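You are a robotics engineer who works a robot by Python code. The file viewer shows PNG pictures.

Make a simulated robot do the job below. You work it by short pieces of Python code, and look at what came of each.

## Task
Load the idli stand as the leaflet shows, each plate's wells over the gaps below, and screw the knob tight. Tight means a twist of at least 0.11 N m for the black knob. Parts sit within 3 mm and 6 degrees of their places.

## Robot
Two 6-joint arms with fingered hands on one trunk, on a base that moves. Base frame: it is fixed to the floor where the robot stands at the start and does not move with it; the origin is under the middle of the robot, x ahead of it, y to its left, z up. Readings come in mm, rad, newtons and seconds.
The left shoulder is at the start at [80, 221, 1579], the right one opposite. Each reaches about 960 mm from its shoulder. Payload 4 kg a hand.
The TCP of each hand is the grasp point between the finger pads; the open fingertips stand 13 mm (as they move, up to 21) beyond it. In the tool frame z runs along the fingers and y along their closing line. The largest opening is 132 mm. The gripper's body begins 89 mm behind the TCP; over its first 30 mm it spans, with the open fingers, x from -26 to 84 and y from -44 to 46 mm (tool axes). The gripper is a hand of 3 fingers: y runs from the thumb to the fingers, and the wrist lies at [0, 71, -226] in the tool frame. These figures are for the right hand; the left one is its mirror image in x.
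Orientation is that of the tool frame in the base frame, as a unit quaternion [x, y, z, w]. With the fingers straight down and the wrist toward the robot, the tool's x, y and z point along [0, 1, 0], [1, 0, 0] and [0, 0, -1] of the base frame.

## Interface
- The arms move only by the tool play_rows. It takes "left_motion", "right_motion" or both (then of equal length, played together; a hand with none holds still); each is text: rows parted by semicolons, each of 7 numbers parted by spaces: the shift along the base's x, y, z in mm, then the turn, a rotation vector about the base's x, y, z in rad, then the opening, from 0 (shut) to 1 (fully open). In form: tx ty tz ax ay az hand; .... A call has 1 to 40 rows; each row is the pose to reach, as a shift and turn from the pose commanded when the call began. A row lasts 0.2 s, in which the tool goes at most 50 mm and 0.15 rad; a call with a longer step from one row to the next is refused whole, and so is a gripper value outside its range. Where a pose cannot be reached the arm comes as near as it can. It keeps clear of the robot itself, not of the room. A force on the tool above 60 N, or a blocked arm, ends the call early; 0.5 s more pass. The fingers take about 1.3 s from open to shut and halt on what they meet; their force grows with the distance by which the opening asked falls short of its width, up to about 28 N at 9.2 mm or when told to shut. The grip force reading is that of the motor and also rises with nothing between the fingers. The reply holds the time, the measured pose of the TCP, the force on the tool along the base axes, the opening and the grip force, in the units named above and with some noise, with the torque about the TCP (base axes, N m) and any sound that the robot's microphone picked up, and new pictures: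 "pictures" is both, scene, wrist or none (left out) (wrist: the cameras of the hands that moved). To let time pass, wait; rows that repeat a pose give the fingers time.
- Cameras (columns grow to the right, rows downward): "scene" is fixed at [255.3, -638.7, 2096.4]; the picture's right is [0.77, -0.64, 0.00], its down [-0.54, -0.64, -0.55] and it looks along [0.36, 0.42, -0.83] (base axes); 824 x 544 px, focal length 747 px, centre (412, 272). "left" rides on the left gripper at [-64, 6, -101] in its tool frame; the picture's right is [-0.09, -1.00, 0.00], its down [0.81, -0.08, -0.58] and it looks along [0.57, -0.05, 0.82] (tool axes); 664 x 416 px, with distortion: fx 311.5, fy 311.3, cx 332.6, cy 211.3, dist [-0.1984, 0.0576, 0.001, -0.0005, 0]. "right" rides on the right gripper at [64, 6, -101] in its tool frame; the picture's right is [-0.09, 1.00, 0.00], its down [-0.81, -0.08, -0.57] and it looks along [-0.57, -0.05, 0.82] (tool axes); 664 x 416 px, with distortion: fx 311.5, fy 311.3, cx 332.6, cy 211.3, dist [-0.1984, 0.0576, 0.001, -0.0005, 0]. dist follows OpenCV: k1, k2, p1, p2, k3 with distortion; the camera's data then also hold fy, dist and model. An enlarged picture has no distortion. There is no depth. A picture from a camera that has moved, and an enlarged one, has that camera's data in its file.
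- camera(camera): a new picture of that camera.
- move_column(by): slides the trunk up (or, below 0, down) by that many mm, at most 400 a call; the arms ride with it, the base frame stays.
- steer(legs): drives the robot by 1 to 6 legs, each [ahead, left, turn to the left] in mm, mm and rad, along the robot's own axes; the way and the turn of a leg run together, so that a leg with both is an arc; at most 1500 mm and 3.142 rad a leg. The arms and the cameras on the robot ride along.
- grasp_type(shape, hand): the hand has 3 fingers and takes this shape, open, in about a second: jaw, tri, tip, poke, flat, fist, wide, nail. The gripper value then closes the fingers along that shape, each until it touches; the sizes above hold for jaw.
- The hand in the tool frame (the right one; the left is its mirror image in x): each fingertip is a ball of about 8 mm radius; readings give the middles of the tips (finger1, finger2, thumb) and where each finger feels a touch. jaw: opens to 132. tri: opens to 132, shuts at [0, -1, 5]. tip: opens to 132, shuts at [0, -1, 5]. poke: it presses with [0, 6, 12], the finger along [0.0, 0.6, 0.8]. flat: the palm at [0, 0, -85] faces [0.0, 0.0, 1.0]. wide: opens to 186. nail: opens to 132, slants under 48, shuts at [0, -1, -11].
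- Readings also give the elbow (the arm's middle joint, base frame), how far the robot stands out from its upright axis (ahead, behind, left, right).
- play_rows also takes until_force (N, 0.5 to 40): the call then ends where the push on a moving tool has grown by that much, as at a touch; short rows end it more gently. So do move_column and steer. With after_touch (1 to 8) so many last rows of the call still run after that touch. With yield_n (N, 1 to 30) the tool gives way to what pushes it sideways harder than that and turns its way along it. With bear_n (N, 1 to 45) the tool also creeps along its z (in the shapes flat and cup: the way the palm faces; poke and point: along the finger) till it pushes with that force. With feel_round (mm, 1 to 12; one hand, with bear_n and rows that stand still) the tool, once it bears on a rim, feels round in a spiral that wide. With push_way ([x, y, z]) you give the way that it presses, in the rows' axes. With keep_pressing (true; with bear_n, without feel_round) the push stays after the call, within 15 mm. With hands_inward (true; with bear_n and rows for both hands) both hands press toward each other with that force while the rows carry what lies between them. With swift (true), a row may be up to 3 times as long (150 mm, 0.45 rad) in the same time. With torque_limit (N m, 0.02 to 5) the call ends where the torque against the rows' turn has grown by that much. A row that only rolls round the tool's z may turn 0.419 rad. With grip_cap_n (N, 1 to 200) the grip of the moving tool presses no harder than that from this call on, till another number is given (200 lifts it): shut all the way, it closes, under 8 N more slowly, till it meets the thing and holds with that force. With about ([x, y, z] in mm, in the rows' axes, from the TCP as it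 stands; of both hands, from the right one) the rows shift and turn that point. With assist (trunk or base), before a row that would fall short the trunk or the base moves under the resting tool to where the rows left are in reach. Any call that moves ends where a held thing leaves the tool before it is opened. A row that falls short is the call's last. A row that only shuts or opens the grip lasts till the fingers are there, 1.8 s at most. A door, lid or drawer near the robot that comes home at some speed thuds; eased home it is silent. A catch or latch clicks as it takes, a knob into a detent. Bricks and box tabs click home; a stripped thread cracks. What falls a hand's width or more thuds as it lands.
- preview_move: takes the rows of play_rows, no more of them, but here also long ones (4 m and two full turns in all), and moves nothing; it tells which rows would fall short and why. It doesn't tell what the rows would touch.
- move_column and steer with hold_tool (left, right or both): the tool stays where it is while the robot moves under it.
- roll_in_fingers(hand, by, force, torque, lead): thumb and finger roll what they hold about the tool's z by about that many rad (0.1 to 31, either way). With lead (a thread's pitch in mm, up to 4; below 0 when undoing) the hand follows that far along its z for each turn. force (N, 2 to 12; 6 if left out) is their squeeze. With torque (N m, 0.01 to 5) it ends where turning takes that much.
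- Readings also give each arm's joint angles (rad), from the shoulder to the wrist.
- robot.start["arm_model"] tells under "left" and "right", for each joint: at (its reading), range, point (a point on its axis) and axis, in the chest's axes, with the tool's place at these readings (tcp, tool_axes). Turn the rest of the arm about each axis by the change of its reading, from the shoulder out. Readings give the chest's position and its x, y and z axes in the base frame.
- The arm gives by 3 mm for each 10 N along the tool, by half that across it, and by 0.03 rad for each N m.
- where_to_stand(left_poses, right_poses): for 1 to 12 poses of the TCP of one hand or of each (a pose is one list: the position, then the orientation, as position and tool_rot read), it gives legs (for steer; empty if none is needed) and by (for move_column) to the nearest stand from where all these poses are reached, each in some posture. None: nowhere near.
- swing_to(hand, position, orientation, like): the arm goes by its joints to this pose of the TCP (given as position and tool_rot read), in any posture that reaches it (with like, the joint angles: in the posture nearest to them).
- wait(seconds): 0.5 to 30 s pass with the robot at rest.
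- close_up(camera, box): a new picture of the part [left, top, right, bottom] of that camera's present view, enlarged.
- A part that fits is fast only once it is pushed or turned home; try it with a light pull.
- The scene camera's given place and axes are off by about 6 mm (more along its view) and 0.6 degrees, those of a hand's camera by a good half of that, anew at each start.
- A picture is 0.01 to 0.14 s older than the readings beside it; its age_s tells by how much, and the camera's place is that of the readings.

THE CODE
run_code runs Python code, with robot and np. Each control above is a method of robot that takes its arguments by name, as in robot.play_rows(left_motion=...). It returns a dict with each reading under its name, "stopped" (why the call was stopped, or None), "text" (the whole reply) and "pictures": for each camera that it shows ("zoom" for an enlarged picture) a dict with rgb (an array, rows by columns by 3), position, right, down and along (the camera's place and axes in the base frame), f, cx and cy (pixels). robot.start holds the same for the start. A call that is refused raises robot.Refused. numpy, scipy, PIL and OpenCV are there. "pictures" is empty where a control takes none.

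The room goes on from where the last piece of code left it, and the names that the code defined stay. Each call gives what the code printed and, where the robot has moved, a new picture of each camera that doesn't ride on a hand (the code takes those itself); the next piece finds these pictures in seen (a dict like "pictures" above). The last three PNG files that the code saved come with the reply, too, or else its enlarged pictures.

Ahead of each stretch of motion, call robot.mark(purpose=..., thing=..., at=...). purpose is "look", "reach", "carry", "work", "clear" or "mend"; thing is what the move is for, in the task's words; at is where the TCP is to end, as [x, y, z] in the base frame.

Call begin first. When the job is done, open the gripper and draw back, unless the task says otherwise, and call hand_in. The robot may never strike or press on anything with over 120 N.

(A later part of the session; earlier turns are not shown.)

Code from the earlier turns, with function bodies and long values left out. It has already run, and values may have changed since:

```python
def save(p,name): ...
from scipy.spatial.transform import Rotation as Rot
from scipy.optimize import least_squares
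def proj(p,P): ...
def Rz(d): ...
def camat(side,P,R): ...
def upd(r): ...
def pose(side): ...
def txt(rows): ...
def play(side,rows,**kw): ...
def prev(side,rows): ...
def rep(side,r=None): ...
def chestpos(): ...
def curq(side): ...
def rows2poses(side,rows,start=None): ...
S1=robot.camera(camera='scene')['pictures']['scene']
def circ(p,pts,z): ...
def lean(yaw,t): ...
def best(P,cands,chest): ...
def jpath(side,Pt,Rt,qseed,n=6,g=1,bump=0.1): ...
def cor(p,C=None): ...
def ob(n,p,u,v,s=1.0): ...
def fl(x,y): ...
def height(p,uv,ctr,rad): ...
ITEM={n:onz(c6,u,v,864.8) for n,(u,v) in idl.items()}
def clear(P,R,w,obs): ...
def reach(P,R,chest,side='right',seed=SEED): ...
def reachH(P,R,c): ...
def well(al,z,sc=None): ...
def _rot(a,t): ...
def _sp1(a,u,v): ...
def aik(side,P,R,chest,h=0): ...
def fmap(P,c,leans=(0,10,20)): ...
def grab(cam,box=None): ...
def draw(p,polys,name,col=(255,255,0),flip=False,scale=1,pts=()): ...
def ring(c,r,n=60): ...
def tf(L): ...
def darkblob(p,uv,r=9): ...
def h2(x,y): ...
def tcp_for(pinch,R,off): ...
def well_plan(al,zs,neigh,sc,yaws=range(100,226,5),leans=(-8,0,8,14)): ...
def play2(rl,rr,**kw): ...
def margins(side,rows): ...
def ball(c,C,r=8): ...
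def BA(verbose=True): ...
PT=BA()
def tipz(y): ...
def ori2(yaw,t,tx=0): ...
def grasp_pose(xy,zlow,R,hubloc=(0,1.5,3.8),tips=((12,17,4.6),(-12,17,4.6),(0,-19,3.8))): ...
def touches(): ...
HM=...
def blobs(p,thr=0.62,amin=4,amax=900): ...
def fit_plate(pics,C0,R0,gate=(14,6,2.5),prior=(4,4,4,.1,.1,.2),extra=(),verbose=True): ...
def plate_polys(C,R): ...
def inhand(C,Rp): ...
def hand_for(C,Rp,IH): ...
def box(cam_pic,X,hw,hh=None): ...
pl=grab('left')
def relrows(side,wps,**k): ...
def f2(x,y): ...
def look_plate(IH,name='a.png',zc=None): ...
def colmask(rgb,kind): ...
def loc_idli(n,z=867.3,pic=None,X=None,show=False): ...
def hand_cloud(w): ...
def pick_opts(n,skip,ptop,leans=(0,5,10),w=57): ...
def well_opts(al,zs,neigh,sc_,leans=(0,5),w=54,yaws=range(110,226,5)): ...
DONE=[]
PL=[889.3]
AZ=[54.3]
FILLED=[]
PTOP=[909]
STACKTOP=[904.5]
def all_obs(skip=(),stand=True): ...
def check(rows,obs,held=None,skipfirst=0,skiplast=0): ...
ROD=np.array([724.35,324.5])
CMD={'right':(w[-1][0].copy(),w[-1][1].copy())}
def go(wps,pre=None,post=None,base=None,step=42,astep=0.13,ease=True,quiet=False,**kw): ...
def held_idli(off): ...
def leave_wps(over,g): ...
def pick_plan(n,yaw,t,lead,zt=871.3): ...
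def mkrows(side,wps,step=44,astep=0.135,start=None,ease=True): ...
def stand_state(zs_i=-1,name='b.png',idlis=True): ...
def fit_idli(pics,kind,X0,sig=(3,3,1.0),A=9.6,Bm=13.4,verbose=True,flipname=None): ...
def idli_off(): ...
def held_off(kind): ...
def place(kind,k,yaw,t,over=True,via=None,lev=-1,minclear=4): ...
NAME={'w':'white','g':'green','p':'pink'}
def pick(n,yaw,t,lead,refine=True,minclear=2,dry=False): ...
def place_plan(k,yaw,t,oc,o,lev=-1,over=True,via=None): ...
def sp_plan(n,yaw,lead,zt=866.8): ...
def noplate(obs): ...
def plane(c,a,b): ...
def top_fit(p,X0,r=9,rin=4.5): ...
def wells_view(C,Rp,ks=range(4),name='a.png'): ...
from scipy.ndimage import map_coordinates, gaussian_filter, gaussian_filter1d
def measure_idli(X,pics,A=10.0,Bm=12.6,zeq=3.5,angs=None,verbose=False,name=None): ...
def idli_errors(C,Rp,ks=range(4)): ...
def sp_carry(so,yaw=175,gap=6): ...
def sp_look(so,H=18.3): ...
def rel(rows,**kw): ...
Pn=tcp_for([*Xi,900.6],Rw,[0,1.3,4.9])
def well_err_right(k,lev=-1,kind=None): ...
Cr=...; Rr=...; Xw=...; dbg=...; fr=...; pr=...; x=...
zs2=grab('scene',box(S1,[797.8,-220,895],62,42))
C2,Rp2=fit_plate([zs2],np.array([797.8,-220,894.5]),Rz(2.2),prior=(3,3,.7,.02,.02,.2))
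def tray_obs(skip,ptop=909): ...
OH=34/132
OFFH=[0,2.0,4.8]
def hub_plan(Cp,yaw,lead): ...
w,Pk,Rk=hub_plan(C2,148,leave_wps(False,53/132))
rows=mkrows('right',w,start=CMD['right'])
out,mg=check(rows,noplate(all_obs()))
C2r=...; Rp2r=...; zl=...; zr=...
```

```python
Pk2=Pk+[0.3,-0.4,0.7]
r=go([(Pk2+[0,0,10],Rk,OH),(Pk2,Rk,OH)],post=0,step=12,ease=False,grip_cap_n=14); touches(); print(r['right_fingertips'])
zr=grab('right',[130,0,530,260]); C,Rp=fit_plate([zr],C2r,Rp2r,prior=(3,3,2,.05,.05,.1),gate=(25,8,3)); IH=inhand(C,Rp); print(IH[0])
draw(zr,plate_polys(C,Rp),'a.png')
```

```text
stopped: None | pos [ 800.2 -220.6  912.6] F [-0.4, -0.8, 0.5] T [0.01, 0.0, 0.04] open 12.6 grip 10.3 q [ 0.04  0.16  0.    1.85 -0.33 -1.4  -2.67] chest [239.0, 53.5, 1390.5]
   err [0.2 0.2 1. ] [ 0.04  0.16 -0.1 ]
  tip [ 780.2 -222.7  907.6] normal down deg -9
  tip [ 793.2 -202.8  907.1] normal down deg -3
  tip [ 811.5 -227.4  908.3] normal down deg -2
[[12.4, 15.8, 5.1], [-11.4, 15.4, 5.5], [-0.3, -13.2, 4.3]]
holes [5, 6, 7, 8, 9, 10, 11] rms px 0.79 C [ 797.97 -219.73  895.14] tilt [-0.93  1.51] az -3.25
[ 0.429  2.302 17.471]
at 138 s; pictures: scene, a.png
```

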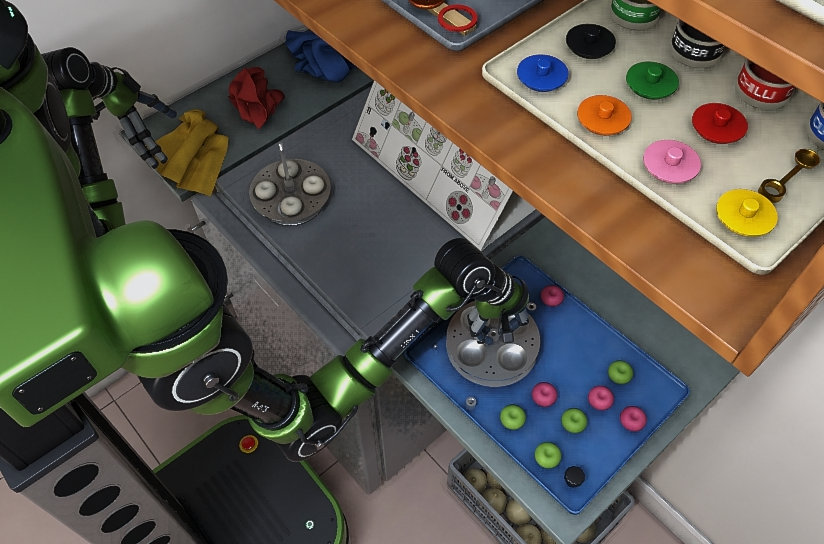

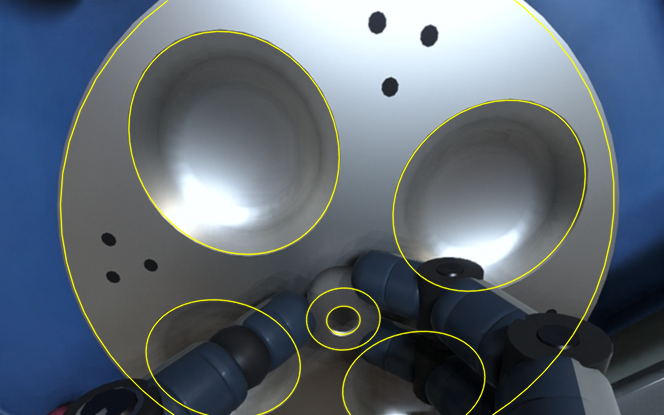

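```python
def fit_plate2(pics,C0,R0,**k):
    """robust: drop worst holes one by one"""
    prior=k.get('prior',(4,4,4,.1,.1,.2)); B=[blobs(p) for p in pics]; cs=[cor(p) for p in pics]
    C,R=fit_plate(pics,C0,R0,gate=k.get('gate',(25,8,3)),prior=prior,verbose=False); M=[]
    for c,b in zip(cs,B):
        for i,uv in enumerate(proj(c,C+HM@R.T)):
            d=np.linalg.norm(b-uv,axis=1)
            if len(d) and d.min()<5: M.append((c,HM[i],b[d.argmin()],i))
    def solve(M):
        def f(x):
            Rr=Rot.from_rotvec(x[3:]).as_matrix()@R0
            return np.r_[np.ravel([(proj(c,C0+x[:3]+Rr@m)-uv)/.2 for c,m,uv,_ in M]),x/prior]
        s=least_squares(f,np.r_[C-C0,Rot.from_matrix(R@R0.T).as_rotvec()]); return s.x,np.sqrt((s.fun[:-6]**2).mean())*.2
    x,rms=solve(M)
    while rms>k.get('tol',0.2) and len(M)>5:
        c=[(solve(M[:i]+M[i+1:]),i) for i in range(len(M))]; (x,rms),i=min(c,key=lambda t:t[0][1]); M=M[:i]+M[i+1:]
    R=Rot.from_rotvec(x[3:]).as_matrix()@R0; C=C0+x[:3]
    print('holes',[m[3] for m in M],'rms',round(rms,2),'C',C.round(2),'tilt',np.degrees(R[:2,2]).round(2),'az',round(float(np.degrees(np.arctan2(R[1,0],R[0,0]))),2))
    return C,R
C,Rp=fit_plate2([zr],C,Rp); IH=inhand(C,Rp)
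ROD=np.array([724.3,324.5]); PTOP[0]=880
def plate_carry(C,IH,az0,azt,gap=7):
    az=lambda a:Rz(az0+(azt-az0)*a)
    w=[(*hand_for(C+[-1.5,0,10],az(0),IH),0),(*hand_for([C[0]-4,C[1]+4,950],az(.03),IH),0),(*hand_for([790,-110,1005],az(.35),IH),0),(*hand_for([778,80,1046],az(.85),IH),0),(*hand_for([ROD[0]+14,ROD[1]-70,1054],az(1),IH),0),(*hand_for([ROD[0]+2,ROD[1]-12,1051],az(1),IH),0),(*hand_for([*ROD,1026.8+13.5+gap],az(1),IH),0)]
    return w
def azof(R): return float(np.degrees(np.arctan2(R[1,0],R[0,0])))
def plate_hover(IH):
    P,R=pose('right'); zr=grab('right',[130,0,530,260]); C,Rp=fit_plate2([zr],P+R@IH[0],R@IH[1])
    zl=grab('left',box(pl,[*ROD,C[2]-8],95)); draw(zl,plate_polys(C,Rp)[:2]+[np.array([[*ROD,876],[*ROD,1026.8]])],'a.png',pts=C+HM@Rp.T,scale=2,flip=True)
    pr=grab('right'); draw(pr,plate_polys(C,Rp),'b.png',pts=C+HM@Rp.T)
    print('boss',(C-13.5*Rp[:,2]).round(2),'rod',ROD); return C,Rp,zl
w=plate_carry(C,IH,azof(Rp),9.0); rows=mkrows('right',w,start=CMD['right'],step=40); mg=margins('right',rows); print(len(rows),mg)
if min(mg)>.03:
    robot.mark(purpose='carry',thing='plate',at=[*ROD,953])
    r=go(w,step=40); touches(); C,Rp,zl=plate_hover(IH)
```

```text
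holes [6, 7, 8, 9, 10, 11] rms 0.06 C [ 798.03 -219.73  895.67] tilt [-0.96  0.86] az -3.3
20 [0.31, 0.3, 0.27, 0.29, 0.28, 0.24, 0.2, 0.17, 0.15, 0.13, 0.13, 0.13, 0.12, 0.12, 0.13, 0.15, 0.16, 0.17, 0.18, 0.19]
stopped: None | pos [ 727.8  325.1 1065.3] F [0.1, -0.4, -1.4] T [-0.03, 0.03, 0.02] open 10.8 grip 13.6 q [-0.97  0.82  0.    1.25 -0.67 -1.81 -2.07] chest [237.4, 54.8, 1389.8]
   err [0.9 1.2 1.1] [-0.21  0.29 -0.15]
  tip [ 710.5  318.8 1061.2] normal down deg -1
  tip [ 718.8  341.7 1060.3] normal down deg -1
  tip [ 740.2  320.9 1060.6] normal down deg 3
holes [6, 7, 8, 9, 10, 11] rms 0.03 C [ 723.33  323.91 1047.72] tilt [1.46 0.88] az 7.18
boss [ 722.99  323.71 1034.23] rod [724.3 324.5]
at 143 s; pictures: scene, a.png, b.png
```

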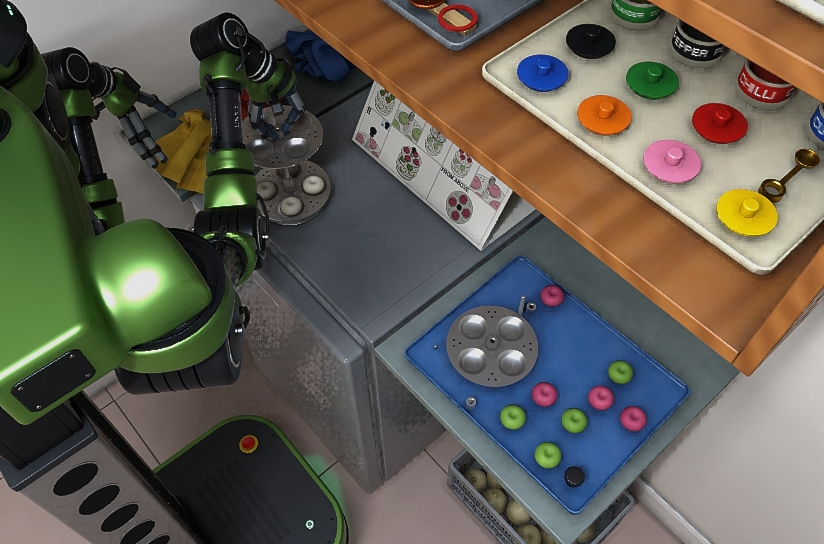

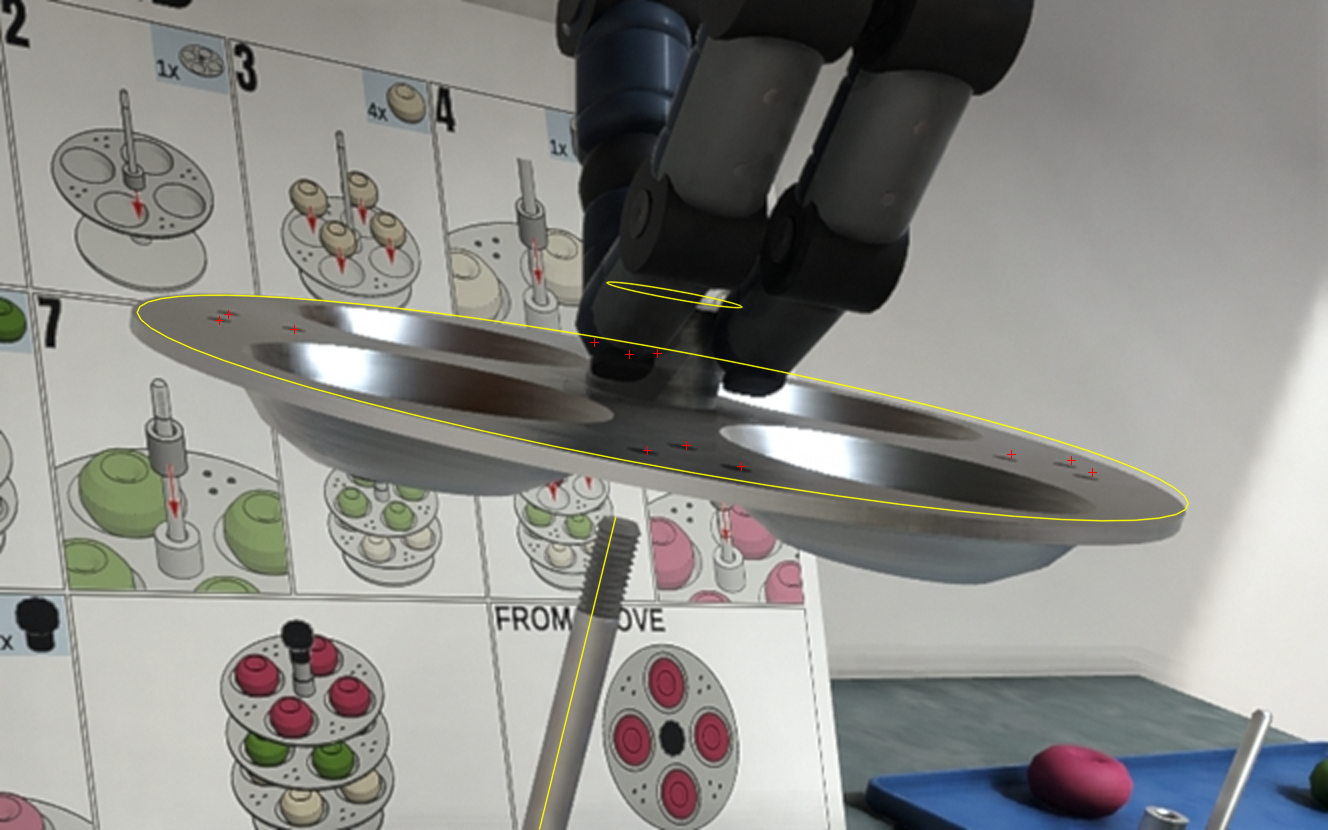

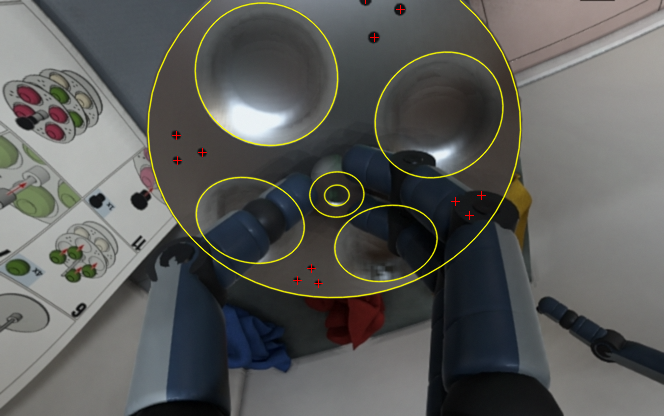

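```python
def rod_lat(p,zs,half=4.0):
    c=cor(p); g=gaussian_filter(np.log(p['rgb'].astype(float).mean(2)+10),.8); d=np.r_[ROD,0]-c['position']; a=np.array([d[1],-d[0],0]); a/=np.linalg.norm(a); out=[]
    s=np.arange(-8,8.01,.05); acc=0
    for z in zs:
        uv=proj(c,np.r_[ROD,z]+np.outer(s,a)); acc=acc+np.abs(gaussian_filter1d(map_coordinates(g,[uv[:,1],uv[:,0]],order=1),2,order=1))
    k=int(half/.05); sc_=[np.sqrt(acc[i-k-1:i-k+2].mean()*acc[i+k-1:i+k+2].mean()) for i in range(k+2,len(s)-k-2)]
    return a[:2],s[k+2+int(np.argmax(sc_))]
def plate_lat(p,C,Rp,r=6):
    c=cor(p); d=C-c['position']; a=np.array([d[1],-d[0],0]); a/=np.linalg.norm(a); g=gaussian_filter(p['rgb'].astype(float).mean(2),.7)
    t=np.linspace(0,2*np.pi,12,endpoint=False); ring_=np.c_[np.cos(t),np.sin(t),0*t]; best=(-9,0,0)
    def S(X): uv=proj(c,X.reshape(-1,3)); return map_coordinates(g,[uv[:,1],uv[:,0]],order=1,mode='nearest').reshape(12,-1).mean(1)
    for dl in np.arange(-3,3.01,.15):
        for dz in np.arange(-2.5,2.51,.25):
            X=C+dl*a+[0,0,dz]+HM@Rp.T; inn=S(X[:,None]+1.2*ring_[None]); outer=S(X[:,None]+3.3*ring_[None]); v=np.clip((outer-inn)/(outer+10),0,.6).sum()
            if v>best[0]: best=(v,dl,dz)
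    return a[:2],best
def rel_plate(C,Rp,zl,zsn):
    A=[];b=[]
    for p,zr_ in((zl,np.arange(985,1008,1.)),(zsn,np.arange(930,965,1.))):
        a,sr=rod_lat(p,zr_); a2,(v,dl,dz)=plate_lat(p,C,Rp); boss=(C-13.5*Rp[:,2])[:2]
        A.append(a); b.append((boss-ROD)@a+dl-sr); print(p['cam'],'rod',round(sr,2),'plate',round(dl,2),round(dz,2),'score',round(v,2))
    e=np.linalg.solve(A,b); print('boss-rod',e.round(2)); return e
zsn=grab('scene',box(S1,[*ROD,985],80,54)); e=rel_plate(C,Rp,zl,zsn)
draw(zsn,[np.array([[*ROD,876],[*ROD,1026.8]])],'a.png',pts=C+HM@Rp.T)
```

```text
left rod 0.9 plate -0.6 -0.25 score 1.6
scene rod 0.3 plate 1.8 0.75 score 5.03
boss-rod [ 0.52 -0.46]
at 143 s; pictures: a.png
```

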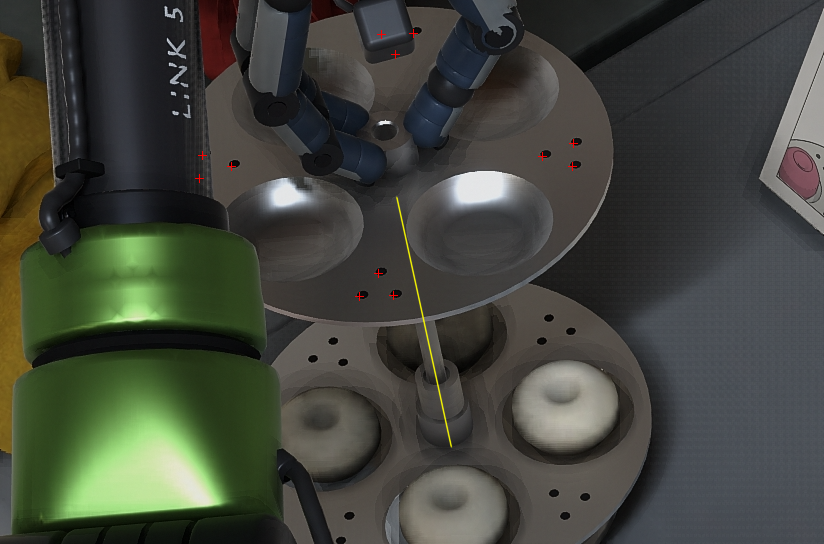

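```python
def thread_plate(C,Rp,e,azt,zseat):
    P,R=pose('right'); boss=C-13.5*Rp[:,2]; dR=Rz(azt)@Rp.T; rv=Rot.from_matrix(dR).as_rotvec()
    d=(boss+dR@(P-boss))-P-np.r_[e,0]; D=boss[2]+13.5-zseat+2.5
    zs=[1.5,3.5,6,9,12,16]+list(np.arange(21,D-6,5))+[D-5,D-2.5,D]
    return rel([np.r_[d-[0,0,z],rv,0] for z in zs],until_force=4)
r=thread_plate(C,Rp,np.array([0.1,-0.1]),8.5,936.2); touches()
P,R=pose('right'); IH=inhand(C,Rp) if 0 else IH
zr=grab('right',[130,0,530,260]); C,Rp=fit_plate2([zr],P+R@IH[0],R@IH[1])
zl=grab('left',box(pl,[*ROD,925],105)); draw(zl,plate_polys(C,Rp)[:2],'a.png',pts=list(C+HM@Rp.T)+list(np.r_[ROD,889.2]+HM@Rz(57.35).T),scale=2,flip=True)
```

```text
stopped: None | pos [726.8 323.8 952.5] F [0.1, 0.1, 0.1] T [-0.01, 0.02, 0.01] open 11.5 grip 14.0 q [-0.98  0.7   0.    1.13 -0.65 -1.58 -1.93] chest [237.3, 54.6, 1389.8]
  tip [709.8 317.1 947.9] normal down deg 3
  tip [717.4 340.2 947.5] normal down deg 1
  tip [739.4 320.  948.1] normal down deg 2
holes [6, 7, 8, 9, 10, 11] rms 0.03 C [722.58 323.49 935.53] tilt [-0.64  0.43] az 8.48
at 149 s; pictures: scene, a.png
```

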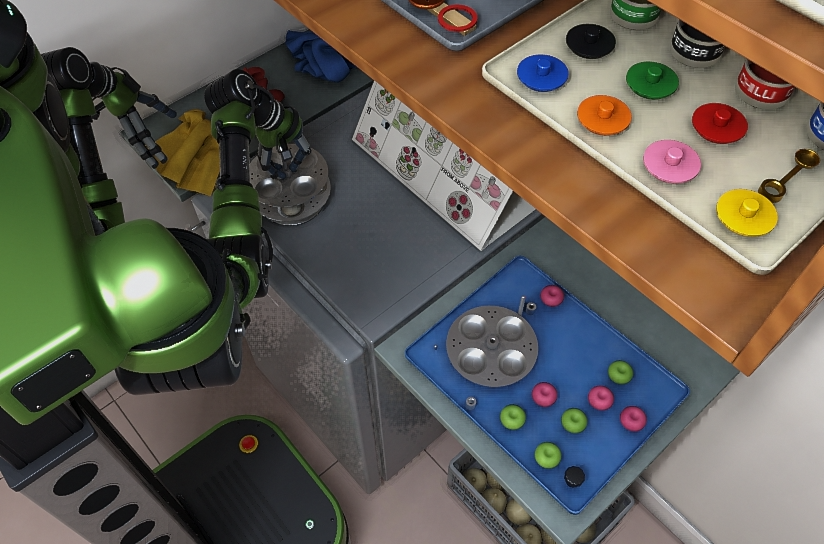

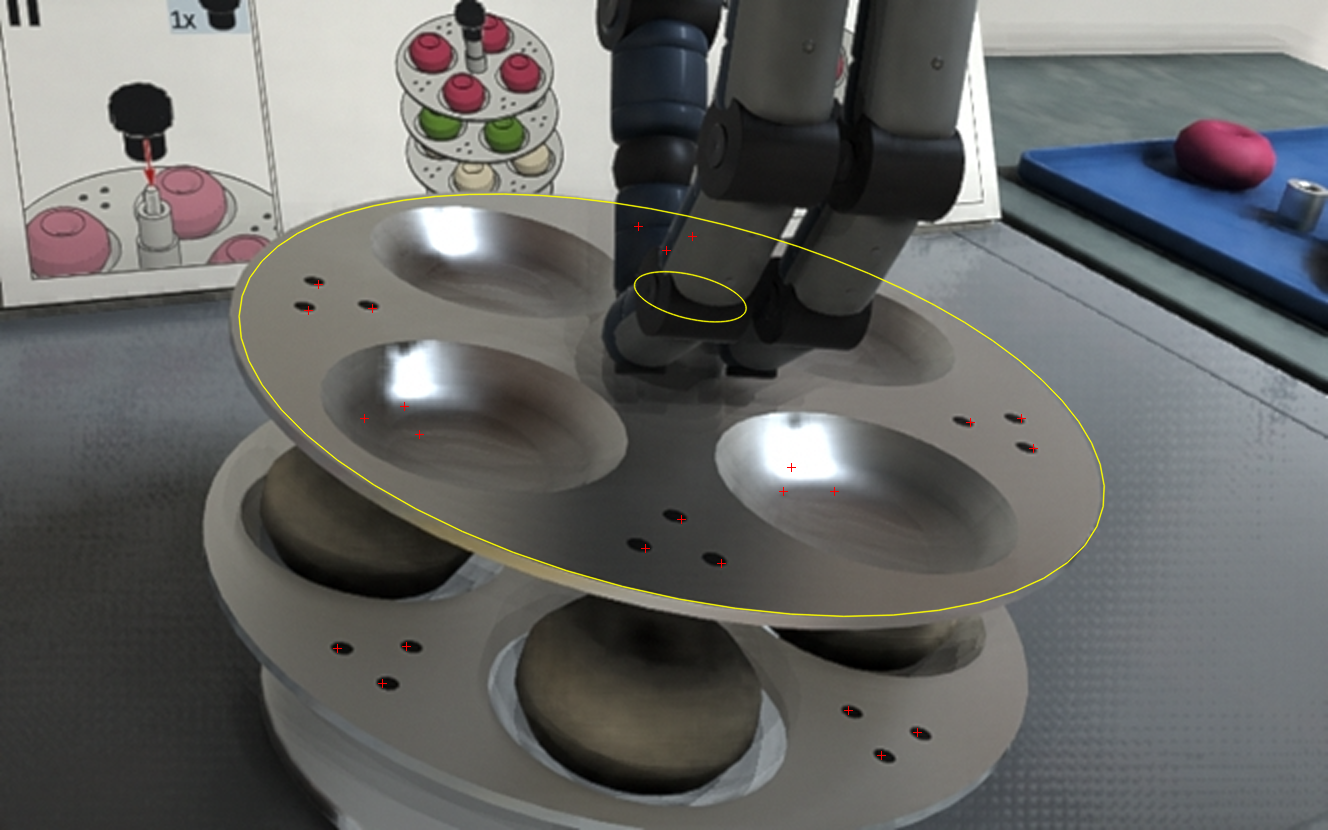

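```python
r=play('right',[[0,0,0,0,0,0,36/132]]); rep('right',r)
zr=grab('right',[130,0,530,260]); C,Rp=fit_plate2([zr],C,Rp)
zl=grab('left',box(pl,[*ROD,915],105))
Cb,Rb=fit_plate2([zl],np.r_[ROD,935.8],Rp,prior=(3,3,.7,.02,.02,.2),gate=(10,5,2.5))
Ca,Ra=fit_plate2([zl],np.r_[ROD,889.2],Rz(57.35),prior=(3,3,.7,.02,.02,.2),gate=(8,4,2.5))
print('turn',(azof(Rb)-azof(Ra))%90)
```

```text
stopped: None | pos [726.1 323.1 951.4] F [0.0, 0.1, 0.8] T [0.0, -0.01, 0.02] open 35.7 grip 0.1 q [-0.98  0.7   0.    1.12 -0.65 -1.58 -1.93] chest [237.1, 54.6, 1389.8]
holes [6, 7, 8, 9, 10, 11] rms 0.04 C [722.91 325.08 935.42] tilt [ 0.12 -0.02] az 8.28
holes [0, 1, 2, 3, 4, 5, 6, 7, 8] rms 0.03 C [724.32 323.25 934.59] tilt [-0.02 -0.26] az 8.38
holes [0, 1, 2, 3, 4, 5] rms 0.03 C [724.29 323.54 888.74] tilt [-0.12 -0.31] az 57.47
turn 40.905290838000084
at 150 s; pictures: scene, 265_zoom.png, 266_zoom.png
```

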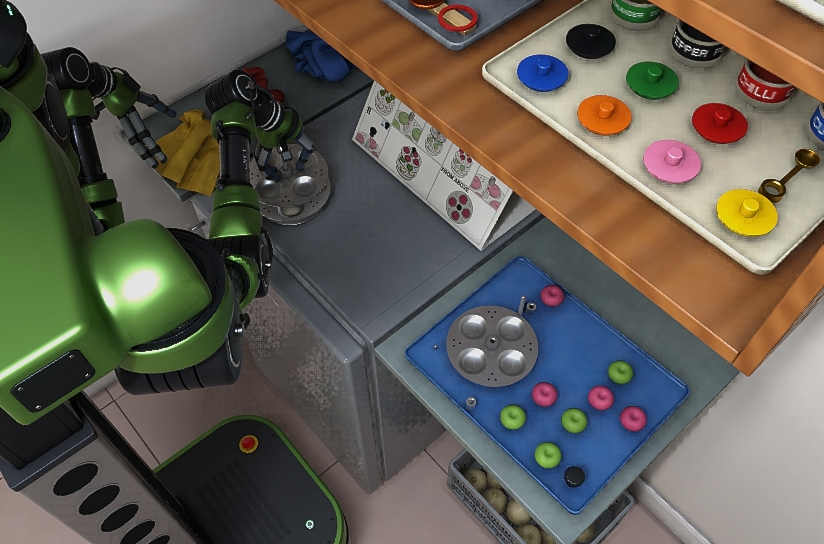

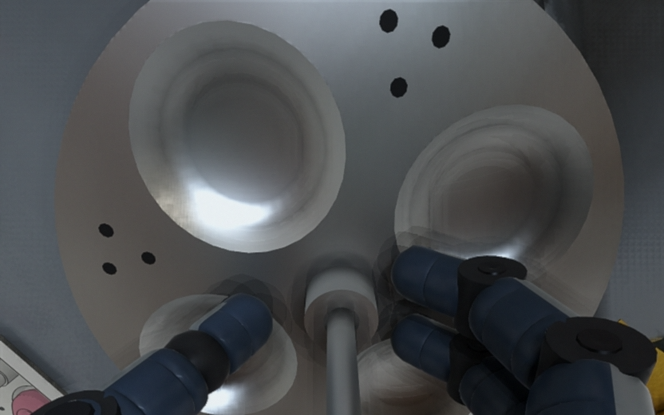

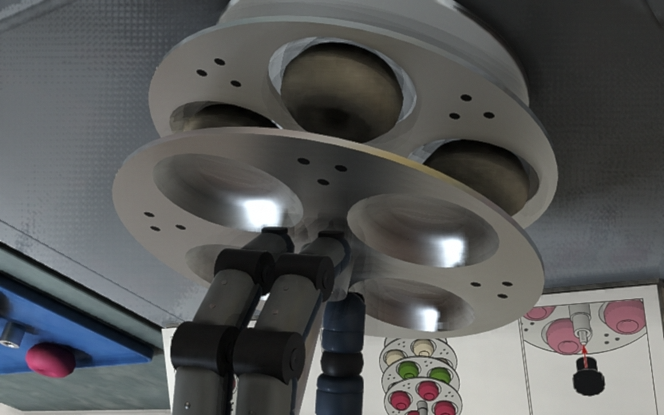

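```python
robot.mark(purpose='work',thing='plate',at=list(CMD['right'][0]))
r=rel([[0,0,.8,0,0,0,30/132],[0,0,.8,0,0,0,0]],grip_cap_n=5); touches()
def turn_now(lev_z,az_lo_z,az_hi,az_lo):
    zl=grab('left',box(pl,[*ROD,(lev_z+az_lo_z)/2],105))
    Cb,Rb=fit_plate2([zl],np.r_[ROD,lev_z],Rz(az_hi),prior=(3,3,.7,.02,.02,.2),gate=(20,6,2.5))
    Ca,Ra=fit_plate2([zl],np.r_[ROD,az_lo_z],Rz(az_lo),prior=(3,3,.7,.02,.02,.2),gate=(10,4,2.5))
    t=(azof(Rb)-azof(Ra))%90; print('turn',round(t,2)); return t,azof(Rb),azof(Ra)
t,a2,a1=turn_now(935.2,889.0,8.4,57.4)
d=np.radians(45-t); P,R=pose('right'); ab=R@np.array([IH[0][0],IH[0][1],0])
r=play('right',[[0,0,0,0,0,d/2,0],[0,0,0,0,0,d,0]],about=[float(x) for x in ab]); P0,R0=CMD['right']; dR=Rot.from_rotvec([0,0,d]).as_matrix(); CMD['right']=(P0+ab-dR@ab,dR@R0); rep('right',r)
t,a2,a1=turn_now(935.2,889.0,a2+np.degrees(d),a1)
if abs(t-45)<1.0:
    r=play('right',[[0,0,0,0,0,0,36/132]]); t,a2,a1=turn_now(935.2,889.0,a2,a1)
```

```text
stopped: None | pos [725.9 322.7 951.9] F [-0.5, 0.0, -0.5] T [-0.02, 0.01, 0.02] open 14.4 grip 4.0 q [-0.98  0.7   0.    1.13 -0.65 -1.58 -1.93] chest [237.3, 54.7, 1389.8]
  tip [708.8 315.6 946.8] normal down deg -2
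  tip [716.8 338.2 946.7] normal down deg -5
  tip [740.1 318.5 948. ] normal down deg -1
holes [0, 1, 2, 3, 4, 5, 6, 7, 8] rms 0.05 C [725.   322.69 934.5 ] tilt [-0.09 -0.3 ] az 6.66
holes [0, 1, 2, 3, 4, 5] rms 0.02 C [724.52 323.35 888.63] tilt [-0.1  -0.23] az 57.17
turn 39.49
stopped: None | pos [725.8 322.6 951.9] F [0.5, 0.8, 0.0] T [0.0, 0.0, -0.02] open 14.1 grip 4.0 q [-0.97  0.68  0.    1.17 -0.63 -1.54 -2.01] chest [237.2, 54.7, 1389.8]
holes [0, 1, 2, 3, 4, 5, 6, 7, 8] rms 0.03 C [724.68 322.66 934.64] tilt [-0.26 -0.43] az 11.48
holes [0, 1, 2, 3, 4, 5] rms 0.03 C [724.47 323.37 888.69] tilt [-0.09 -0.22] az 57.13
turn 44.35
holes [0, 1, 2, 3, 4, 5, 6, 7, 8] rms 0.04 C [724.8  322.69 934.64] tilt [-0.01 -0.27] az 11.53
holes [0, 1, 2, 3, 4, 5] rms 0.03 C [724.51 323.36 888.7 ] tilt [-0.08 -0.27] az 57.19
turn 44.34
at 154 s; pictures: scene, 269_zoom.png, 271_zoom.png, 273_zoom.png
```

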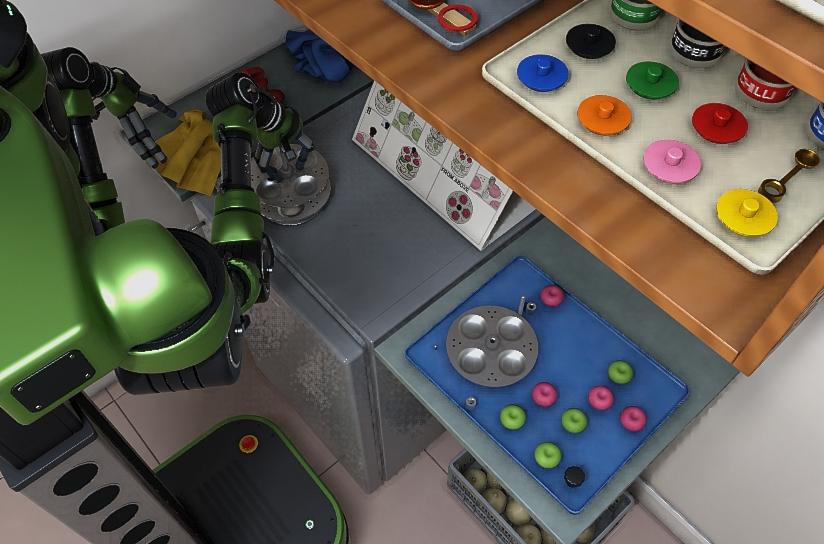

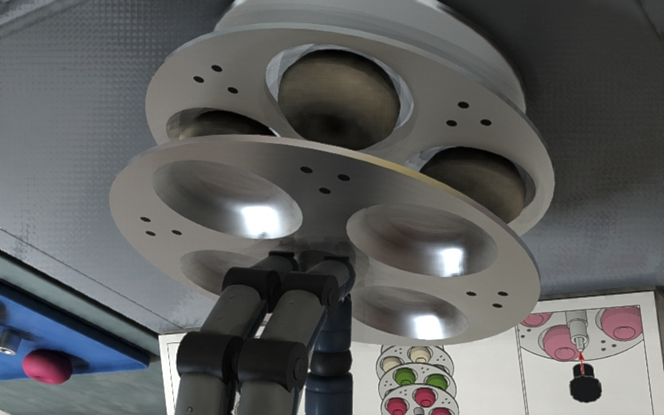

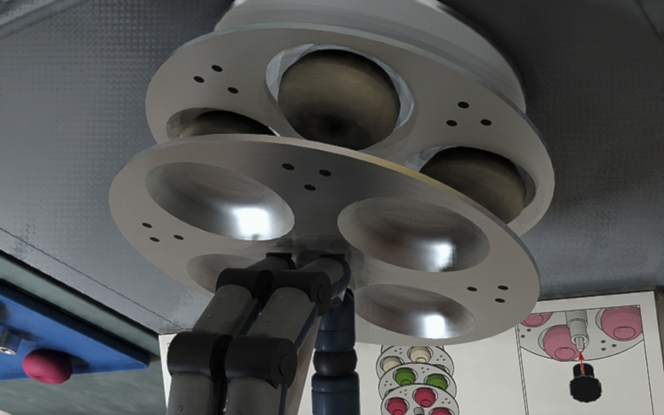

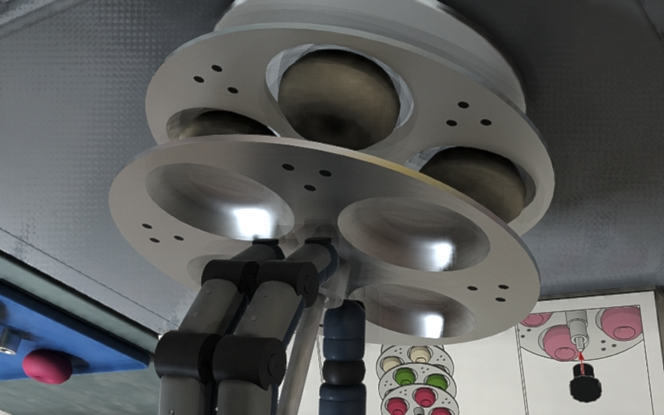

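```python
PL.append(935.2); AZ.append(11.55); AZ[0]=57.2; STACKTOP[0]=950.5; ROD=np.array([724.4,323.6])
for i,n in enumerate(['g2','g4','g3','g1']): pick_opts(n,DONE+['g2','g4','g3','g1'][:i],880,leans=(0,5))
a=11.55
for al,ne in((a,[]),(a+180,[]),(a+90,[a,a+180]),(a+270,[a,a+180])): well_opts(al,935.2,ne,ROD,leans=(0,5,8))
```

```text
g2 lean 0 80:14 90:14 100:16 110:17 120:19 130:17 140:16 170:2
g2 lean 5 70:15 80:15 90:14 100:16 110:17 120:19 130:17 140:16 170:2
g4 lean 0 60:2 70:-6 80:-9 90:-9 100:-9 110:-9 120:-1 130:7 160:19 170:13
g4 lean 5 60:4 70:-4 80:-9 90:-9 100:-9 110:-9 120:-3 130:5 160:19 170:14
g3 lean 0 60:1 70:-2 80:-2 90:0 100:-1 110:-3 120:-1 130:3 140:8 170:-2
g3 lean 5 60:0 70:-3 80:-3 90:-0 100:-1 110:-2 120:0 130:4 140:9 170:-2
g1 lean 0 80:23 90:30 100:33 110:27 120:20 130:14 140:7 150:2 170:-4
g1 lean 5 70:18 80:22 90:28 100:34 110:27 120:21 130:14 140:7 170:-5
11.55 [] lean 0 135:12 140:9 145:6 150:2 155:-1 160:-4 165:-6 170:-9 175:-11 180:-11 185:-8 190:-4 195:-5 200:-10 205:-11 210:-11 215:-7
11.55 [] lean 5 120:20 125:16 130:13 135:10 140:6 145:3 150:-1 155:-4 160:-7 165:-10 170:-12 175:-11 180:-9 185:-5 190:-5 195:-9 200:-11 205:-11 210:-8 215:-6
11.55 [] lean 8 120:16 125:12 130:9 135:5 140:2 145:-1 150:-5 155:-8 160:-10 165:-12 170:-12 175:-11 180:-8 185:-5 190:-7 195:-10 200:-11 205:-9 210:-7 215:-5
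191.55 [] lean 0 155:11 160:8 165:4 170:1 175:-2 180:-5 185:-9 190:-11 195:-11 200:-7 205:-4 210:-1 215:2 220:5
191.55 [] lean 5 150:15 155:11 160:8 165:5 170:1 175:-2 180:-4 185:-6 190:-10 195:-11 200:-11 205:-8 210:-4 215:-1 220:2
191.55 [] lean 8 145:18 150:15 155:12 160:8 165:5 170:2 175:-1 180:-4 185:-6 190:-9 195:-11 200:-12 205:-10 210:-7 215:-4 220:-2
101.55 [11.55, 191.55] lean 0 135:5 140:4 145:4 150:4 155:4 160:6 165:8 170:10 175:12 180:15 185:15 190:12 195:10 200:8 205:6 210:5 215:4 220:4
101.55 [11.55, 191.55] lean 5 130:2 135:5 140:4 145:4 150:4 155:4 160:5 165:7 170:9 175:12 180:15 185:14 190:12 195:9 200:7 205:5 210:4 215:3 220:3
101.55 [11.55, 191.55] lean 8 130:-2 135:1 140:4 145:4 150:4 155:4 160:5 165:7 170:9 175:12 180:14 185:14 190:11 195:9 200:7 205:5 210:3 215:2 220:2
281.55 [11.55, 191.55] lean 0 145:4 150:6 155:4 160:4 165:4 170:4 175:5 180:7 185:9 190:11 195:13 200:16 205:14 210:11 215:9
281.55 [11.55, 191.55] lean 5 140:1 145:4 150:6 155:5 160:5 165:5 170:5 175:6 180:7 185:9 190:11 195:13 200:16 205:14 210:12 215:9
281.55 [11.55, 191.55] lean 8 140:1 145:4 150:6 155:5 160:5 165:5 170:6 175:6 180:8 185:9 190:11 195:14 200:16 205:14 210:12 215:9
at 154 s; pictures: none, as the robot has not moved
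```

```python
def leave_rod(g):
    P0,R0=CMD['right']; x=R0[:,0]
    return [(P0+x*6+[0,0,9],R0,g),(P0+x*38+[0,0,32],R0,g)]
ZC=866.2
def held_off(kind):
    P,R=pose('right'); o=idli_off(); zr=grab('right',[200,90,470,260]); X0=P+R@o; X0[2]=ZC
    X=fit_idli([zr],kind,X0,sig=(3,3,.1),A=9.8,Bm=12.7); oc=R.T@(X-P); print('tips',o.round(1),'camera',oc.round(1)); return oc,o
def place(kind,k,yaw,t,over=True,via=None,lev=-1,minclear=4):
    oc,o=held_off(kind); w,Pw,Rw=place_plan(k,yaw,t,oc,o,lev,over,via)
    rows=mkrows('right',w,start=CMD['right']); out,mg=check(rows,noplate(all_obs()),held=held_idli(o))
    if min(out)<minclear or min(mg)<0.02: print('NOT MOVED'); return False
    robot.mark(purpose='carry',thing=NAME[kind]+' idli',at=list(Pw))
    r=go(w[:-1]+[(Pw+[0,0,8],Rw,0)],step=44,astep=.135); touches()
    if r['stopped']: return False
    P,R=pose('right'); pr=grab('right'); Cr,Rr=fit_plate2([pr],np.r_[ROD,PL[lev]],Rz(AZ[lev]),prior=(2,2,1.5,.015,.015,.01),gate=(10,5,2.5))
    zr=grab('right',[200,90,470,260]); X=fit_idli([zr],kind,P+R@oc,sig=(3,3,.1),A=9.8,Bm=12.7)
    Xw=Cr+Rr@[51*np.cos(k*np.pi/2),51*np.sin(k*np.pi/2),0]; e=(X-Xw)[:2]; dz=(P[2]-Cr[2])-(Pw[2]-PL[lev]); print('idli-well',e.round(2),'down',round(dz,1))
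    if np.linalg.norm(e)>4.5 or not 5<dz<11: save(pr,'a.png'); return False
    r=rel([[-e[0],-e[1],-dz*.55,0,0,0,0],[-e[0],-e[1],-dz,0,0,0,0],[-e[0],-e[1],-dz,0,0,0,53/132]])
    FILLED.append((*well(AZ[lev]+90*k,0,ROD)[:2],PL[lev]))
    pr=grab('right'); Cr,Rr=fit_plate2([pr],Cr,Rr,prior=(2,2,1.5,.015,.015,.01),gate=(10,5,2.5)); Xw=Cr+Rr@[51*np.cos(k*np.pi/2),51*np.sin(k*np.pi/2),0]
    zr=grab('right',[200,90,470,260]); X=fit_idli([zr],kind,Xw+[0,0,3.2],sig=(3,3,.1),A=9.8,Bm=12.7); print('placed off',(X-Xw).round(2))
    draw(pr,plate_polys(Cr,Rr)[3:]+[ring(Xw+[0,0,3.2],22.6)],'a.png'); return True
ok=pick('g2',120,4,leave_rod(40/132),refine=False)
if ok:
    C,Rp,zs,zl=stand_state()
    zr=grab('right',[200,90,470,260]); save(zr,'a.png')
```

```text
scene shift [-0.  0.  0.] (np.float64(43.9), np.float64(46.1))
23 rows; clear [8, 11, 20, 40, 68, 91, 121, 121, 112, 113, 117, 107, 90, 84, 81, 82, 71, 55, 39, 24, 13, 8, 6] 
  margin [0.43, 0.38, 0.34, 0.32, 0.32, 0.34, 0.36, 0.37, 0.38, 0.36, 0.34, 0.32, 0.31, 0.31, 0.31, 0.34, 0.39, 0.44, 0.5, 0.52, 0.53, 0.55, 0.56]
stopped: None | pos [ 727.3 -350.3  876.7] F [0.0, 0.0, 0.8] T [0.03, -0.04, -0.02] open 36.0 grip 3.2 q [ 0.34  0.03  0.    1.91 -0.39 -1.35 -2.44] chest [236.6, 52.3, 1390.3]
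   err [ 1.8 -1.4  0.7] [ 0.14 -0.12  0.16]
  tip [ 705.8 -335.1  870.3] normal down deg 4
  tip [ 724.1 -320.4  871. ] normal down deg -4
  tip [ 740.8 -374.7  872.3] normal down deg 16
holes [0, 1, 2, 3, 4, 5, 6, 7, 8, 9, 10, 11, 0, 1, 3, 4, 5, 6, 7, 8, 9, 10, 11] rms px 0.3 C [724.88 323.88 935.03] tilt [-0.08 -0.26] az 11.49
at 161 s; pictures: scene, b.png, a.png
```

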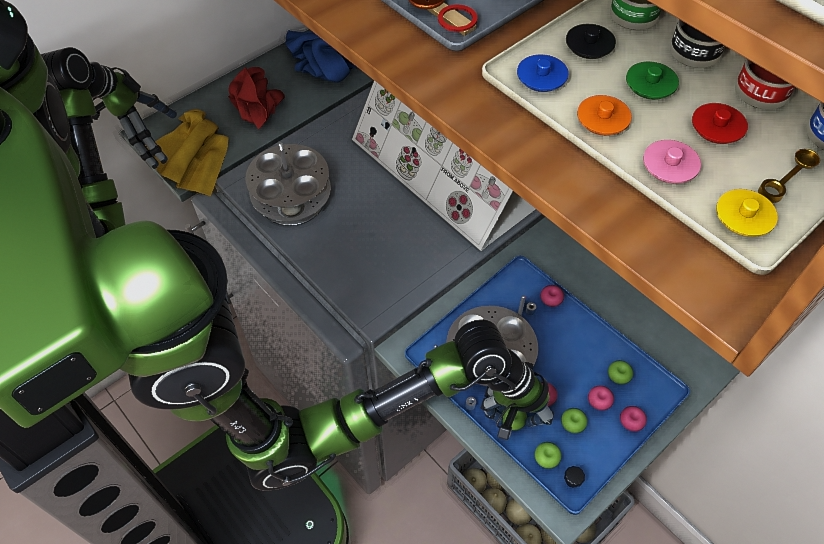

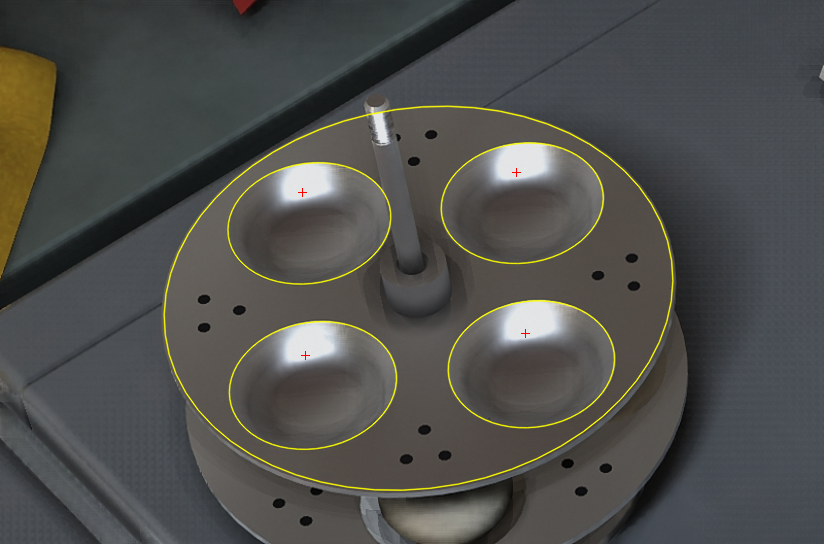

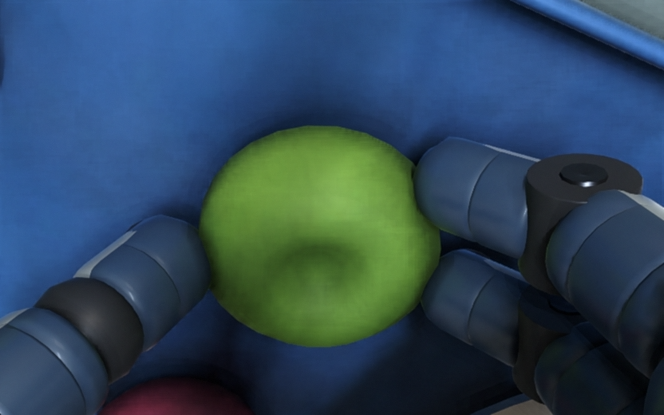

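```python
CMD['right']=(CMD['right'][0]+[1.0,-0.8,0.6],CMD['right'][1]); ROD=np.array([724.6,323.8]); AZ[1]=11.5; PL[1]=935.1
ok=place('g',0,128,4,over=False,via=[[24,-55,55]])
```

```text
idli [ 729.1 -348.4  866.2] d [-1.9 -0.5  0.   0.3] inliers 0.89
tips [-4.1  0.1  5.5] camera [-1.8  0.7 10.7]
23 rows; clear [22, 25, 39, 62, 73, 74, 77, 91, 103, 117, 136, 134, 135, 137, 123, 83, 50, 21, 10, 10, 14, 13, 13] 
  margin [0.54, 0.52, 0.46, 0.4, 0.35, 0.31, 0.3, 0.3, 0.3, 0.31, 0.33, 0.35, 0.31, 0.27, 0.23, 0.19, 0.16, 0.17, 0.19, 0.22, 0.18, 0.14, 0.12]
stopped: None | pos [771.2 332.3 961. ] F [-0.2, 1.2, 0.2] T [-0.01, -0.04, -0.06] open 35.0 grip 4.3 q [-0.94  0.97  0.    0.65 -0.7  -1.73 -1.34] chest [238.3, 54.6, 1388.7]
   err [-1.8  0.4  0.2] [ 0.   -0.12 -0.15]
  tip [747.8 344.5 954.6] normal down deg -2
  tip [764.  361.5 955.2] normal down deg 3
  tip [787.9 309.9 956.7] normal down deg 10
holes [3, 4, 9, 10, 11] rms 0.02 C [722.64 322.29 936.12] tilt [0.27 0.03] az 11.42
idli [772.2 332.  950.5] d [-0.6 -2.4 -0.  -0.1] inliers 0.87
idli-well [-0.47 -0.39] down 7.2
stopped: None | pos [772.8 332.2 954.3] F [0.0, -0.1, -0.7] T [-0.01, 0.02, -0.04] open 51.2 grip 0.0 q [-0.94  0.98  0.    0.61 -0.7  -1.7  -1.32] chest [238.3, 54.6, 1388.7]
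holes [3, 4, 9, 10, 11] rms 0.06 C [723.95 323.27 936.37] tilt [0.89 0.15] az 11.47
idli [770.2 332.2 938.8] d [-3.8 -1.3  0.   2. ] inliers 0.68
placed off [-3.75 -1.26  3.2 ]
at 169 s; pictures: scene, a.png
```

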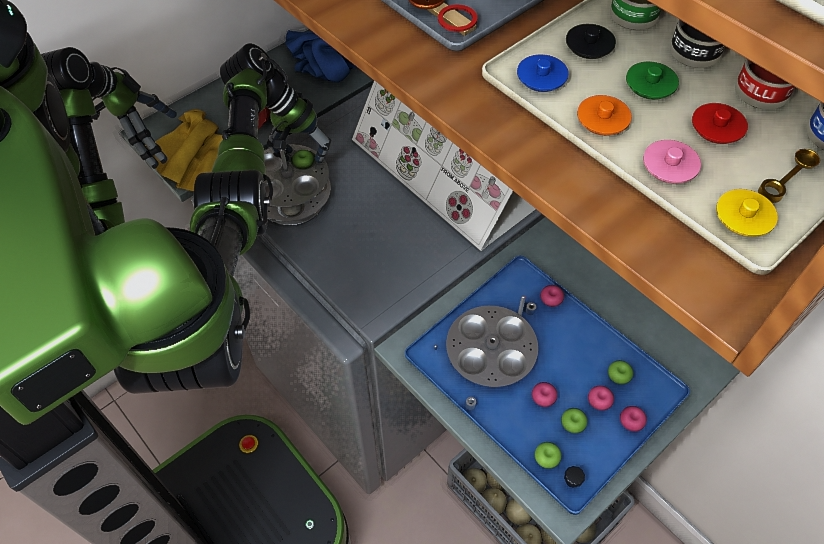

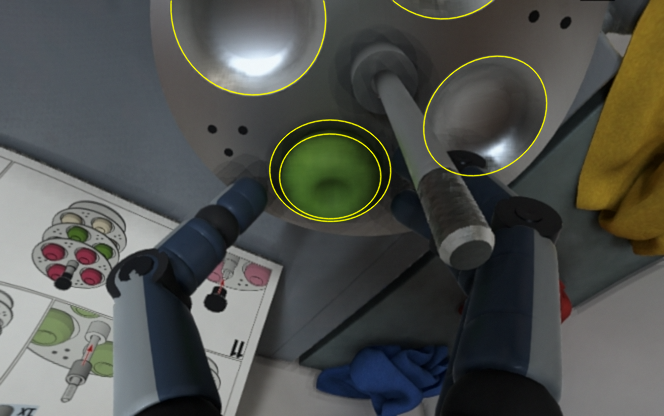

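```python
def leave_side(v,g=53/132):
    P0,R0=CMD['right']; return [(P0+[0,0,22],R0,g),(P0+v,R0,g)]
ok=pick('g4',131,0,leave_side([22,-35,52]),refine=True)
if ok:
    C,Rp,zs,zl=stand_state(); E=idli_errors(C,Rp,[0])
    zr=grab('right',[200,90,470,260]); save(zr,'a.png')
```

```text
scene shift [-0.  0.  0.] (np.float64(44.2), np.float64(46.9))
25 rows; clear [6, 15, 13, 15, 44, 78, 117, 126, 124, 124, 125, 123, 94, 81, 81, 93, 84, 75, 73, 57, 37, 18, 9, 8, 7] 
  margin [0.18, 0.22, 0.18, 0.17, 0.19, 0.22, 0.24, 0.27, 0.31, 0.31, 0.3, 0.3, 0.31, 0.32, 0.34, 0.35, 0.32, 0.27, 0.21, 0.16, 0.14, 0.15, 0.15, 0.16, 0.17]
stopped: None | pos [ 721.4 -436.4  901.3] F [-0.4, 0.2, 0.3] T [-0.01, 0.02, 0.01] open 56.5 grip 0.1 q [ 0.54  0.14  0.    1.85 -0.2  -1.32 -2.85] chest [237.6, 52.9, 1389.8]
   err [-0.8  0.7 -0.7] [0.   0.   0.11]
idli [ 723.3 -435.4  867.5] d [1.9 0.7 0.  0.1] inliers 1.0
stopped: None | pos [ 723.3 -438.2  876.3] F [-0.2, 0.3, -0.3] T [0.04, -0.03, -0.03] open 36.5 grip 4.3 q [ 0.54  0.12  0.    1.79 -0.21 -1.25 -2.83] chest [237.6, 52.8, 1389.8]
   err [-1.  -1.2 -0.2] [0.   0.   0.11]
  tip [ 696.  -424.7  871.2] normal down deg 10
  tip [ 714.6 -410.1  872.1] normal down deg 21
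  tip [ 742.1 -459.5  872.7] normal down deg 9
holes [0, 1, 2, 3, 4, 5, 6, 7, 8, 9, 10, 11, 0, 1, 3, 4, 5, 6, 7, 8, 9, 10, 11] rms px 0.3 C [724.98 324.01 935.18] tilt [0.87 0.09] az 11.43
0 offset [-0.95  0.41 -0.11] |xy| 1.03 shape [ 0.02 -0.52] inl 0.61
at 176 s; pictures: scene, b.png, a.png
```

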